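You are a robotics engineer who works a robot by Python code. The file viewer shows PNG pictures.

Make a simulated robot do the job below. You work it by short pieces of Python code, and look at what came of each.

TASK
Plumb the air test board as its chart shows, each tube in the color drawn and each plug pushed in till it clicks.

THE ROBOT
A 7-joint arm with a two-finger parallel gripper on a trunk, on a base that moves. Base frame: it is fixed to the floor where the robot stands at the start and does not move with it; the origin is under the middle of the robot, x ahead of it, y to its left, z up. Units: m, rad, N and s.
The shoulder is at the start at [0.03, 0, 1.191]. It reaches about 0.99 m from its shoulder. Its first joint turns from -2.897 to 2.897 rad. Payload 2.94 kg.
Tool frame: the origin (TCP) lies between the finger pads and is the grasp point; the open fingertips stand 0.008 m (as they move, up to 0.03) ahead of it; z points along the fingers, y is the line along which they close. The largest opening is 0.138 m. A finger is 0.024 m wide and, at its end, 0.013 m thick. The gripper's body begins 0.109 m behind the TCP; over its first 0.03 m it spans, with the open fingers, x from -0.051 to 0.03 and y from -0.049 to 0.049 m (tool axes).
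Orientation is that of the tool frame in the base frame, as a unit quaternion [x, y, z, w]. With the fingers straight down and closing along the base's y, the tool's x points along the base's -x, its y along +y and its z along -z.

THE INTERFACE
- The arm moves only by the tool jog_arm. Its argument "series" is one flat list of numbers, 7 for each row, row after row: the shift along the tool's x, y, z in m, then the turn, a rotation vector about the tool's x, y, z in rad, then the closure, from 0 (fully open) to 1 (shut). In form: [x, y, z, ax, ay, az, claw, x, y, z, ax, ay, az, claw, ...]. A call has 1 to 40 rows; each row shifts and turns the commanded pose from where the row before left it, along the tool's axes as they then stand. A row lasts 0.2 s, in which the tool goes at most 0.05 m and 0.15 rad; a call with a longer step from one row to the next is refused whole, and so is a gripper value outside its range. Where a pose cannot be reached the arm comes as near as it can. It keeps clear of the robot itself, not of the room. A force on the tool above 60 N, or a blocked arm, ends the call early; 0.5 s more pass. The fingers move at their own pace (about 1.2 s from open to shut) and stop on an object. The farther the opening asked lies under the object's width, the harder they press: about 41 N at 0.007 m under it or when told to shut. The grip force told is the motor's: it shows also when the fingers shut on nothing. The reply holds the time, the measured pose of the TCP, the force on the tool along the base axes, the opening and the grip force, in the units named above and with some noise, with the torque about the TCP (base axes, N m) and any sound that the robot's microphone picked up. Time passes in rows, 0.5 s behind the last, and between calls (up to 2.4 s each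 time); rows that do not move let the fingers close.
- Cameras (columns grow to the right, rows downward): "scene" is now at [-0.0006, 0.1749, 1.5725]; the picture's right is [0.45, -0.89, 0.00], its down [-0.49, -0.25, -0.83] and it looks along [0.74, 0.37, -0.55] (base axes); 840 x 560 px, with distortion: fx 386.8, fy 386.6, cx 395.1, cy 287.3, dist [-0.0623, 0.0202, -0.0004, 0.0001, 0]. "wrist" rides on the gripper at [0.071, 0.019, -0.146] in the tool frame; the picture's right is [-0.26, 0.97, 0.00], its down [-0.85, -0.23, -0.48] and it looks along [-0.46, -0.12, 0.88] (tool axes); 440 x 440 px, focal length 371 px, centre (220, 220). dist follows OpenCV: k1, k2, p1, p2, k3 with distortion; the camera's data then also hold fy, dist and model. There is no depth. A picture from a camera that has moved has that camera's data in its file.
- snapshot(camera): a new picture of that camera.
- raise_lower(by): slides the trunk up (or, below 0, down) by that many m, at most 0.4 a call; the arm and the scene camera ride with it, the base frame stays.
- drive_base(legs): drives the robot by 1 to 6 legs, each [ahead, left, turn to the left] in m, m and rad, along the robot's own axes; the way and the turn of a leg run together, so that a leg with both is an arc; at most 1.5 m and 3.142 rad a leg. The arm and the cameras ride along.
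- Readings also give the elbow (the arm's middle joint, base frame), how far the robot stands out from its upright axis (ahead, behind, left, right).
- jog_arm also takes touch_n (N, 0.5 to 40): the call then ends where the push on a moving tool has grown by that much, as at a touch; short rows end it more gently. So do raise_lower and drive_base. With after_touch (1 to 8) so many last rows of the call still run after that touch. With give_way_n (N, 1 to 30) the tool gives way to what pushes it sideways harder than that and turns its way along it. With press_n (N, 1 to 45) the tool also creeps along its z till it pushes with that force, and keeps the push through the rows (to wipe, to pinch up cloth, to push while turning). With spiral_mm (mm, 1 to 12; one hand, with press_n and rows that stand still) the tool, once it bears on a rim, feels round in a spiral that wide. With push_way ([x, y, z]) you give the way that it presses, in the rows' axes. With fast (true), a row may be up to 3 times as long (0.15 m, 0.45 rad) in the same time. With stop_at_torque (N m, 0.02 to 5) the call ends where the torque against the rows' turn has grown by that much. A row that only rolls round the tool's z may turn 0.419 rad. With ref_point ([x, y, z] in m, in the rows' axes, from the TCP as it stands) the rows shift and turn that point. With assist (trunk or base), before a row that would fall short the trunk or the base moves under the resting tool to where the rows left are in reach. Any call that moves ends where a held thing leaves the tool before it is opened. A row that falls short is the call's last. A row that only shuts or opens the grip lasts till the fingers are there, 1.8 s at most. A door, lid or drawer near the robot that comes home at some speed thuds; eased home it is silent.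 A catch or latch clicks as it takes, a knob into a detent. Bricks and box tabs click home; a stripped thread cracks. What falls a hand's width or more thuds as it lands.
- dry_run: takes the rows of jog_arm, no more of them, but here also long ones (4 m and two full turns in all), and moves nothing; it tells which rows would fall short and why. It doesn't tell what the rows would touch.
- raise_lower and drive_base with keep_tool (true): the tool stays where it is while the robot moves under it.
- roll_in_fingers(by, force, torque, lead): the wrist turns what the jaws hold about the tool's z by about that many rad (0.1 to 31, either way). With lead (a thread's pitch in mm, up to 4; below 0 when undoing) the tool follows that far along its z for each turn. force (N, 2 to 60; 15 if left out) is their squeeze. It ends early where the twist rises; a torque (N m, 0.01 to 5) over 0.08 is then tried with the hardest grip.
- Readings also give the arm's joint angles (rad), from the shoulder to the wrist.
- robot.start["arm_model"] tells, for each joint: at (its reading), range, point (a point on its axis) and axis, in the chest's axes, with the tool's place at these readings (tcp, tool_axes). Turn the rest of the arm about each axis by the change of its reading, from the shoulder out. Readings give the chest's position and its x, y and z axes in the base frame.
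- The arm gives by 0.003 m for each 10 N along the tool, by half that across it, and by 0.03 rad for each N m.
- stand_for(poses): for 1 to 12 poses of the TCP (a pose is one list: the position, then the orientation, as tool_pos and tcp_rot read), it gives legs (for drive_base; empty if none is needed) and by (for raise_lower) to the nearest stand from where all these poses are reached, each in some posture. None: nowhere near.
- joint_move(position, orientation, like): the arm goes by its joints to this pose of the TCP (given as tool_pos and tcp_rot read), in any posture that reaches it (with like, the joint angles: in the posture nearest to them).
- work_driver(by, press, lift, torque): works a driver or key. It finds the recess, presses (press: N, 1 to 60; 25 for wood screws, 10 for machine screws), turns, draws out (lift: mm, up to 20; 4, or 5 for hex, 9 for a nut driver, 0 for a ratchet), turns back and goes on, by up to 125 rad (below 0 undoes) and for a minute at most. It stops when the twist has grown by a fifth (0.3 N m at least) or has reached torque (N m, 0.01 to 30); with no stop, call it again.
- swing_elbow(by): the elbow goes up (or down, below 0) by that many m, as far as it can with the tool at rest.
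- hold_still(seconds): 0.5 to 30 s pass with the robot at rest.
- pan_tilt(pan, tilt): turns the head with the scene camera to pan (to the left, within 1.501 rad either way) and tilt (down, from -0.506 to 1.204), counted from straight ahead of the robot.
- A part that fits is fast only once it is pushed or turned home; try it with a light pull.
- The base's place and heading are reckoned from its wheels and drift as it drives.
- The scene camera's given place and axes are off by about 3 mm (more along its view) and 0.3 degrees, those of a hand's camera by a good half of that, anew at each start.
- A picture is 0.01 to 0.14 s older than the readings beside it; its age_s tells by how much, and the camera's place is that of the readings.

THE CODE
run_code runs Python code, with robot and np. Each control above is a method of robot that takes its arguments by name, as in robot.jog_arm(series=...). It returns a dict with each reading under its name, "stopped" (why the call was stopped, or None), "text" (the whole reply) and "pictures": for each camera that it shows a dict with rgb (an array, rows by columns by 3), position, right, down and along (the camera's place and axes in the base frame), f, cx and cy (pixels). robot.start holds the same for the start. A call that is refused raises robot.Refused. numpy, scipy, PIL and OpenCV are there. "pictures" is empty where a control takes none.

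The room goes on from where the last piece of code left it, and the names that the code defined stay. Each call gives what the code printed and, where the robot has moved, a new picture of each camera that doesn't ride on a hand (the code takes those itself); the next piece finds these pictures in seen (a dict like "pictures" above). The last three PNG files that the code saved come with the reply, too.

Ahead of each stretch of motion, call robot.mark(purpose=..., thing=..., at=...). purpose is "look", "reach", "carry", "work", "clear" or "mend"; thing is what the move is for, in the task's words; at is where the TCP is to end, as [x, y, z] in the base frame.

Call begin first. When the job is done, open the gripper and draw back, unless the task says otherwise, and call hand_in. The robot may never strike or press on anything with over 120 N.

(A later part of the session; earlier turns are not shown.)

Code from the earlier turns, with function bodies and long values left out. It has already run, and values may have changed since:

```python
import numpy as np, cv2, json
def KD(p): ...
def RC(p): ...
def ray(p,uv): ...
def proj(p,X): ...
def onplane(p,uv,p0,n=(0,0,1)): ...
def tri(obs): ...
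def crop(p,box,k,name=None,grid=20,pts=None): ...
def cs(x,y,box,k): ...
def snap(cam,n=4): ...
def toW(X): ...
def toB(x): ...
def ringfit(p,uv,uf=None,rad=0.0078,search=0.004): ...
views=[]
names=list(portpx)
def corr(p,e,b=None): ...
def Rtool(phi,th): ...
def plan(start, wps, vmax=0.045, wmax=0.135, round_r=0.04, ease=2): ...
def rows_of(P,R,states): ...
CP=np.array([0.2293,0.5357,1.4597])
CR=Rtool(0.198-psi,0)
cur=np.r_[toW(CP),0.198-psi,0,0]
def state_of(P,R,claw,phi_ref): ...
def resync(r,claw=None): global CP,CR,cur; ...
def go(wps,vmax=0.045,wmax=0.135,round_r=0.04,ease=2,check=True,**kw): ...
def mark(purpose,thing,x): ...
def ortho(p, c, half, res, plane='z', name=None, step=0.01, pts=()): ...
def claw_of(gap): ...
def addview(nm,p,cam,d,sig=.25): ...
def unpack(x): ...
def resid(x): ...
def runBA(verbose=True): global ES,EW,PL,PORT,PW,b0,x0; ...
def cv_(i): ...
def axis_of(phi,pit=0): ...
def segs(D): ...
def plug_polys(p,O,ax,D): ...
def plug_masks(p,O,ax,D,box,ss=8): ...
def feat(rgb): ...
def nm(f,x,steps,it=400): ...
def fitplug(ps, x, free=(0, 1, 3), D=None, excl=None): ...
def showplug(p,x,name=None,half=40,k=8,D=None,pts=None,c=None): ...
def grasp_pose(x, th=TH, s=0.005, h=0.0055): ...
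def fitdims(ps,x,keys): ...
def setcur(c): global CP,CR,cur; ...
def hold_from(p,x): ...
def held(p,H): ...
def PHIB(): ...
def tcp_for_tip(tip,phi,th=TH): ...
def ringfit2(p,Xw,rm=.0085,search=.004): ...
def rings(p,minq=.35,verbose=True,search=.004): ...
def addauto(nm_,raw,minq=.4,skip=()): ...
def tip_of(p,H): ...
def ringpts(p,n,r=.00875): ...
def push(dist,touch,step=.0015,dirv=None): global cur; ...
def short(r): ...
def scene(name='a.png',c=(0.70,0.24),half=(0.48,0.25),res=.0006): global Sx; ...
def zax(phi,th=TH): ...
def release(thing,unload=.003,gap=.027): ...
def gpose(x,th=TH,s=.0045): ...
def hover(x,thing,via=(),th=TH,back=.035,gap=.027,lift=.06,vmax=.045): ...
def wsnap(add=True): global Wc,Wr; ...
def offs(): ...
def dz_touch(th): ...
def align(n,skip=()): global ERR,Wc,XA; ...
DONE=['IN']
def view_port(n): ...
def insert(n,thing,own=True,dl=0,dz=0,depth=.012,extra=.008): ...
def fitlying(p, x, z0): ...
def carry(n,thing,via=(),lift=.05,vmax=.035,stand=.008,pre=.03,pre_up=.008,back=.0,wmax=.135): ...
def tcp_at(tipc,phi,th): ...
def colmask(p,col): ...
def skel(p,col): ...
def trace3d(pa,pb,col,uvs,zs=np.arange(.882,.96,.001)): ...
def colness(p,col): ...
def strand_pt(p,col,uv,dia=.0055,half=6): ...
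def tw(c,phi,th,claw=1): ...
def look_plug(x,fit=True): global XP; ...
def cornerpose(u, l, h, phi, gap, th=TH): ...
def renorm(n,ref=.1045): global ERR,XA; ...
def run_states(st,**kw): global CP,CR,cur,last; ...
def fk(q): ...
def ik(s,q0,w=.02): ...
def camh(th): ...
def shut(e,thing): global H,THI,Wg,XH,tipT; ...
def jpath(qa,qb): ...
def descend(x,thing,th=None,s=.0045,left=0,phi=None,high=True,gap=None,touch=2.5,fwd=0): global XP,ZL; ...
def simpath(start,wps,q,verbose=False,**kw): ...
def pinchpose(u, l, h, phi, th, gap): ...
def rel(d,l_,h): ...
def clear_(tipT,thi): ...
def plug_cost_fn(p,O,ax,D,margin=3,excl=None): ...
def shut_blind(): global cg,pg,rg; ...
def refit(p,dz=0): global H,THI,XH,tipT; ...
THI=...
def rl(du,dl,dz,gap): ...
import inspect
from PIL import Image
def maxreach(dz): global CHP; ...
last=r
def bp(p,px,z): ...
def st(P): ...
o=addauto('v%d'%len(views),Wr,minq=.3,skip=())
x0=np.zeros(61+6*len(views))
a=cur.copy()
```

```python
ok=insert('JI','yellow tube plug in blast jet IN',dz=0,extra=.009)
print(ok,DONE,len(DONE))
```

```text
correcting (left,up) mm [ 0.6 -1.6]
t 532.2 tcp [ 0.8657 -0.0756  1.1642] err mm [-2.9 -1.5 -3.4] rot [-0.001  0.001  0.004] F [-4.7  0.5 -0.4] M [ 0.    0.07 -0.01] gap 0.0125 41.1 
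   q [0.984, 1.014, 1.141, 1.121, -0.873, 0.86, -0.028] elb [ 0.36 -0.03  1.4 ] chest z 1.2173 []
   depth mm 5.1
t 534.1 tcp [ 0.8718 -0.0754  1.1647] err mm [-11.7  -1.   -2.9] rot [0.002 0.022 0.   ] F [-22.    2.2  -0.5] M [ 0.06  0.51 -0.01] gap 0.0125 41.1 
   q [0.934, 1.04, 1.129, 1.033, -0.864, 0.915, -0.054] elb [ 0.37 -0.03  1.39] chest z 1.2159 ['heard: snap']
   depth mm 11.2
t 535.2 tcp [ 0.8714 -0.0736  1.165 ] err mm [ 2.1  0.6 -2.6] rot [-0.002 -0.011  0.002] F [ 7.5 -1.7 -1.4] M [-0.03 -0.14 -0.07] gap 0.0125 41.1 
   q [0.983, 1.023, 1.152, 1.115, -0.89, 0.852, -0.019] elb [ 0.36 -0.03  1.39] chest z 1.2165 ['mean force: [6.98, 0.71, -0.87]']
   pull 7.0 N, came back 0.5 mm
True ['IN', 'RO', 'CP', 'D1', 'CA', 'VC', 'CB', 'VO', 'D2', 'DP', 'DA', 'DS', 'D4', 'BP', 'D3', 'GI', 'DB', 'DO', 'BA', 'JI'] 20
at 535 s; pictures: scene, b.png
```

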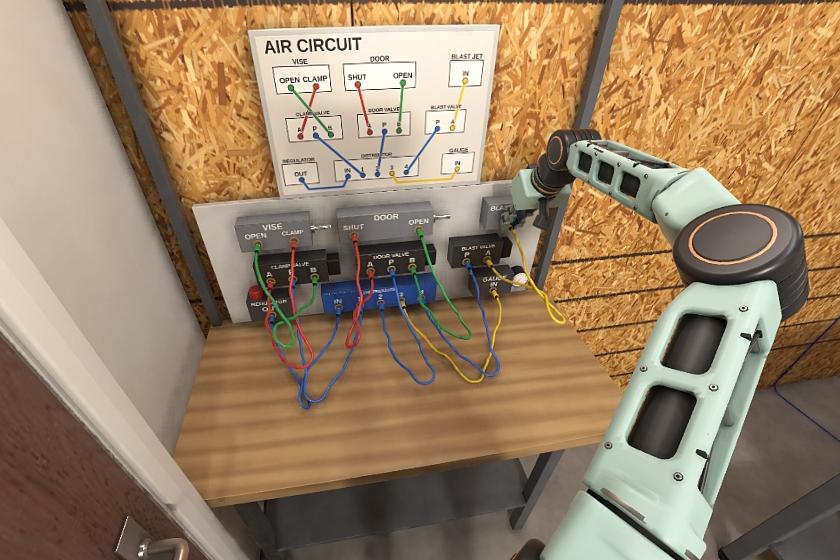

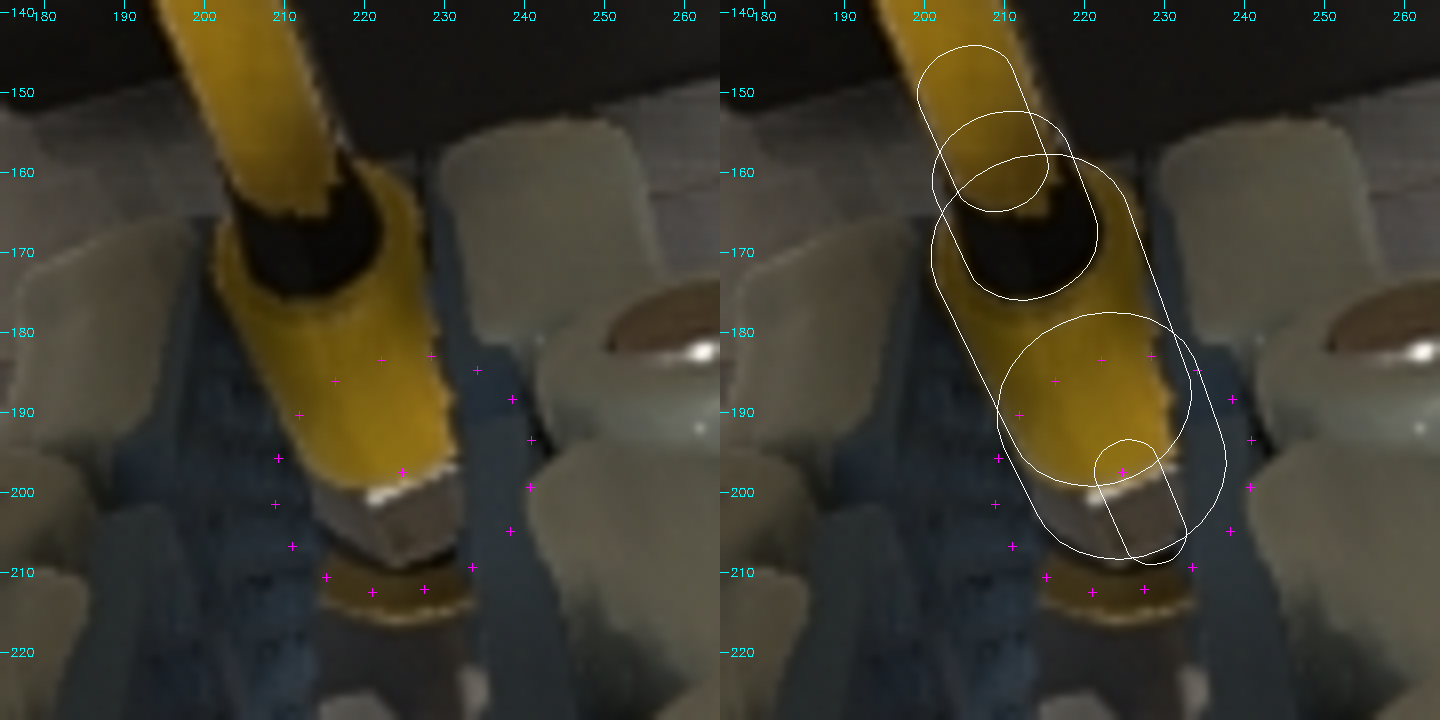

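```python
a=cur.copy();a[:3]+=axis_of(PHIB())*.003;a[5]=claw_of(.026)
b=a.copy();b[:3]-=zax(a[3],a[4])*.07
c_=np.r_[.70,-.10,1.29,0,.6,0.]
mark('clear','last yellow tube plug',c_)
print(simpath(a,[b,c_],np.array(last['joint angles'])).round(2))
st_=np.vstack([a,a,plan(a,[b,c_],vmax=.03,ease=2,round_r=.03)])
print(robot.dry_run(series=rows_of(CP,CR,st_))['text'])
r=run_states(st_)
p=wsnap();crop(p,(0,0,440,440),2,'a.png')
ims=[robot.snapshot(camera='scene')['pictures']['scene']['rgb'].astype(float) for _ in range(8)]
m=np.mean(ims,0).astype(np.uint8)
Image.fromarray(m[180:420,190:590]).resize((2000,1200),Image.LANCZOS).save('f.png')
Image.fromarray(m[20:200,240:510]).resize((1620,1080),Image.LANCZOS).save('g.png')
```

```text
rows 7 worst err 0.000 qmin [ 1.    0.75  1.17  1.12 -0.87  0.89 -0.14] qmax [ 1.54  1.    1.49  1.45 -0.67  1.01 -0.02]
[ 1.54  0.75  1.49  1.45 -0.67  1.01 -0.14]
every row is in reach
t 538.1 tcp [ 0.6974 -0.1013  1.2865] err mm [-2.6 -1.3 -3.5] rot [-0.002 -0.005  0.002] F [-0.4  0.2 -0.9] M [0.01 0.02 0.02] gap 0.1381 0.0 
   q [1.543, 0.75, 1.487, 1.461, -0.665, 0.995, -0.152] elb [ 0.2  -0.04  1.48] chest z 1.2163 []
at 538 s; pictures: scene, a.png, f.png, g.png
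```

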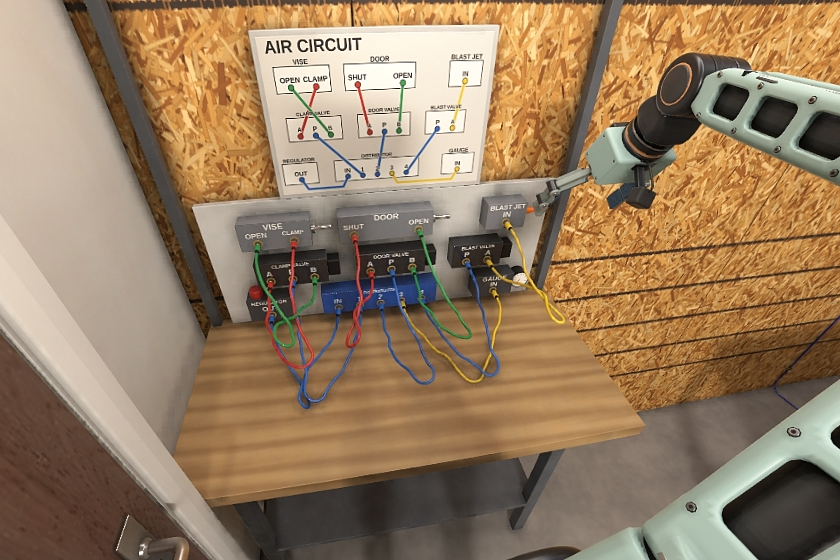

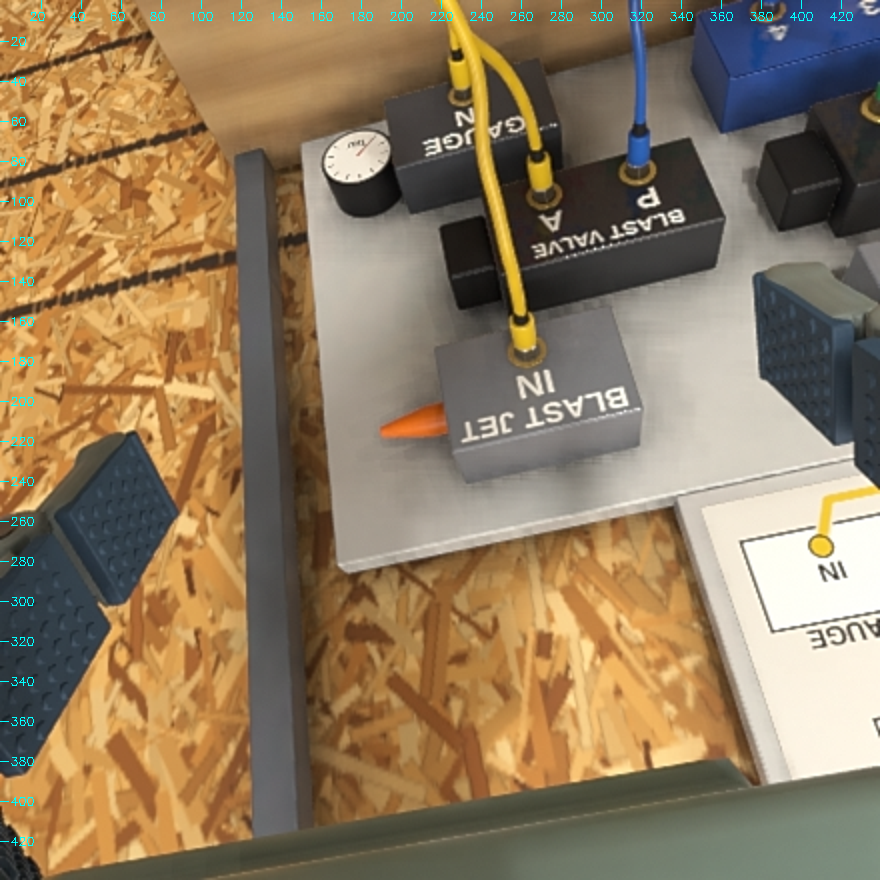

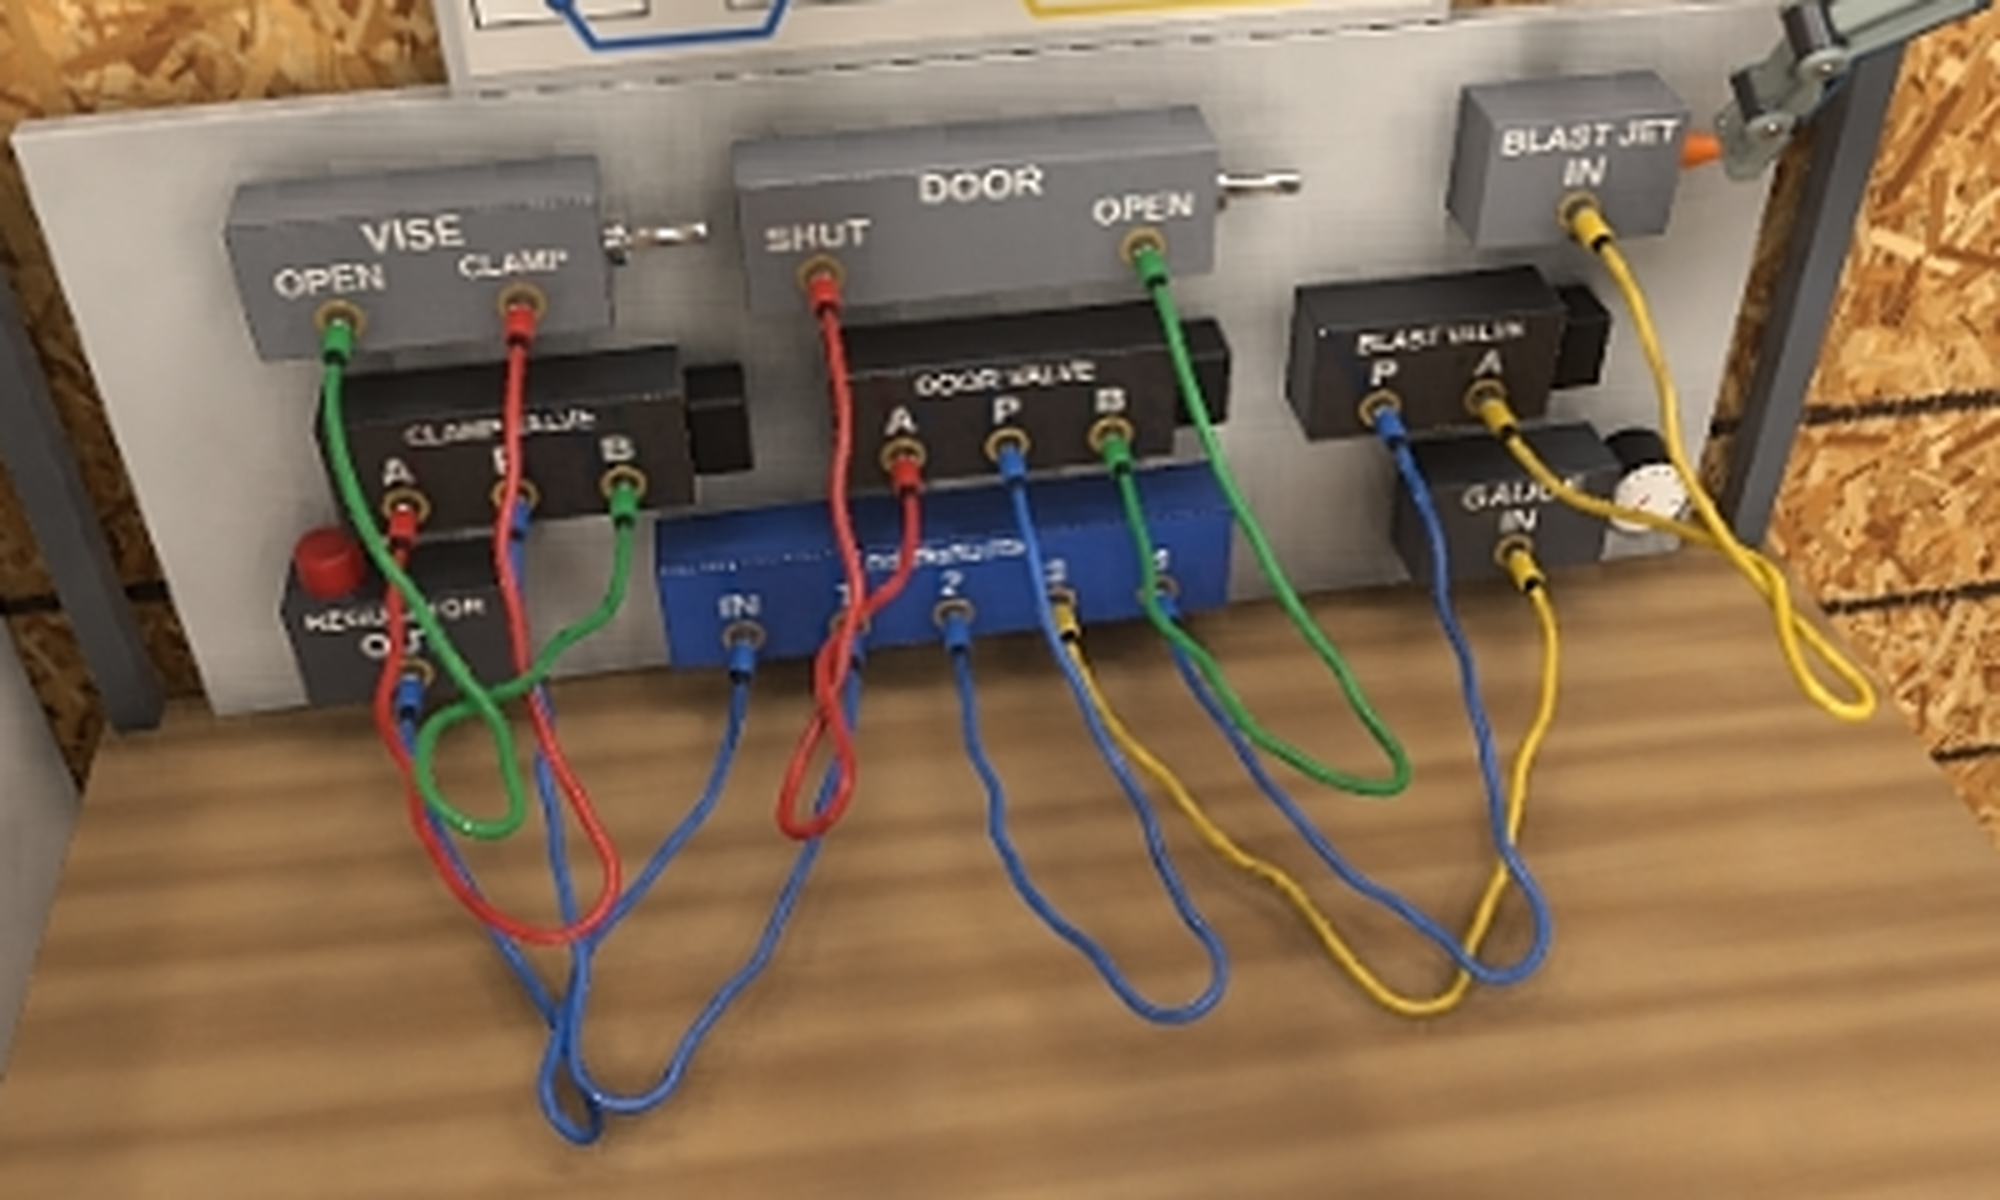

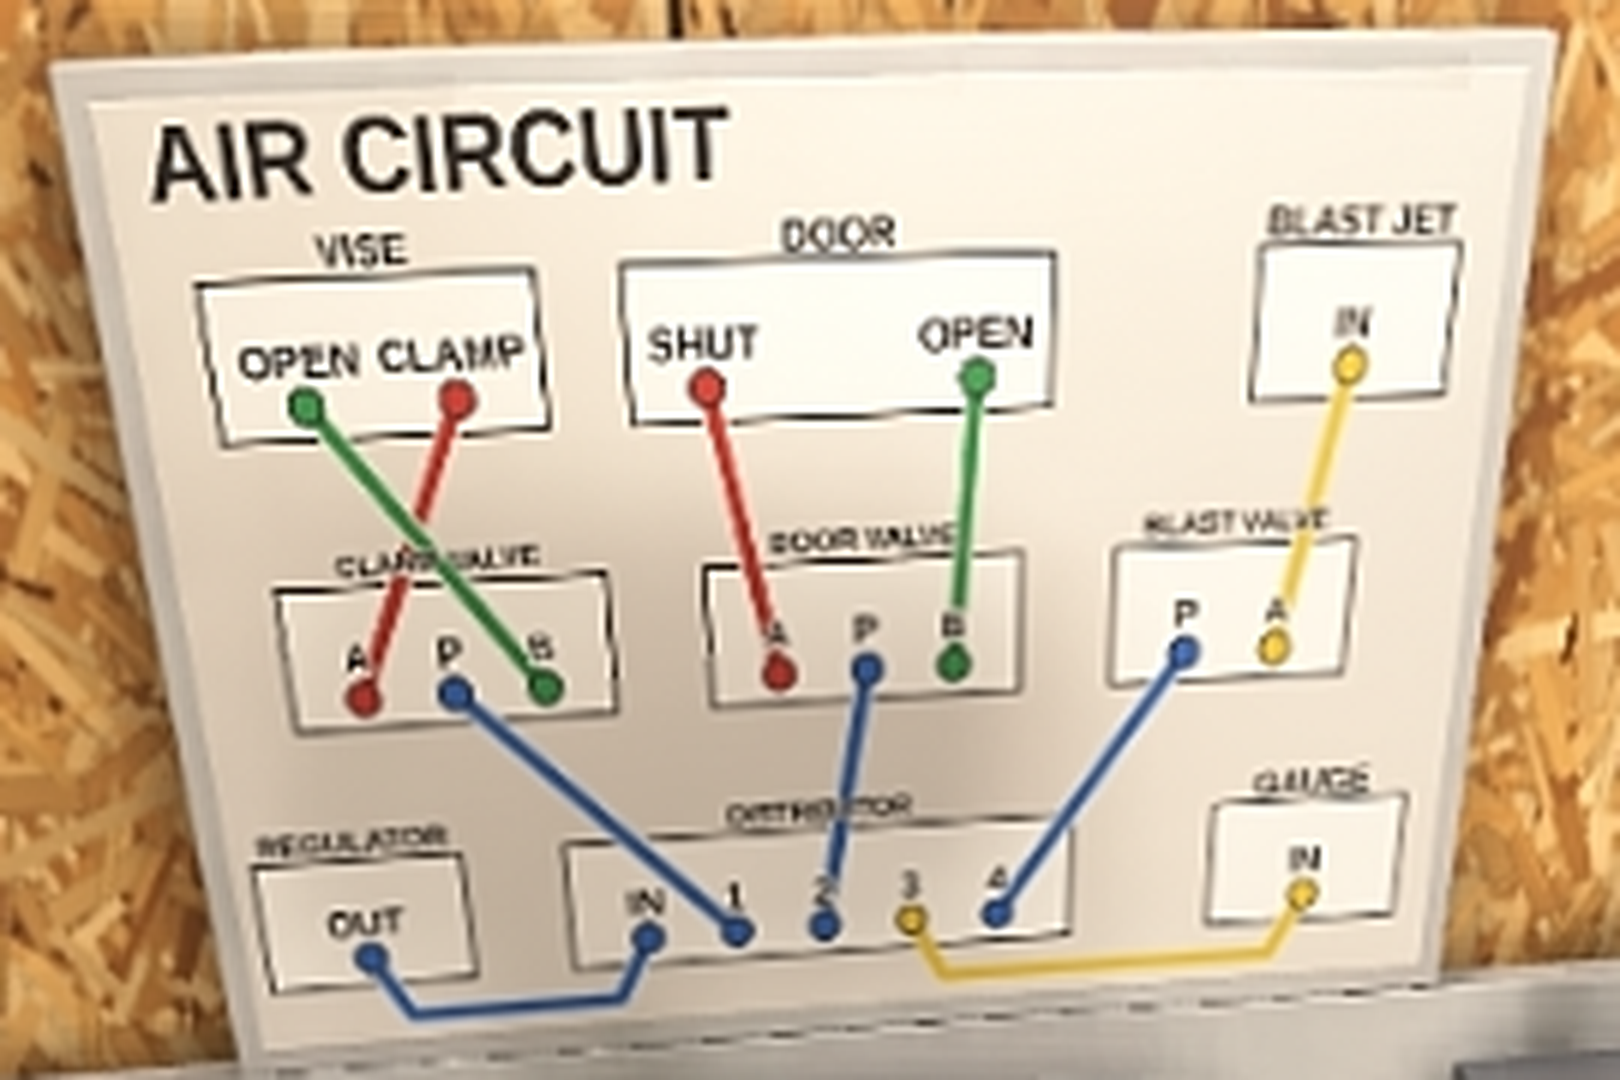

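Request:
hand_in()

```text
Handed in.
```

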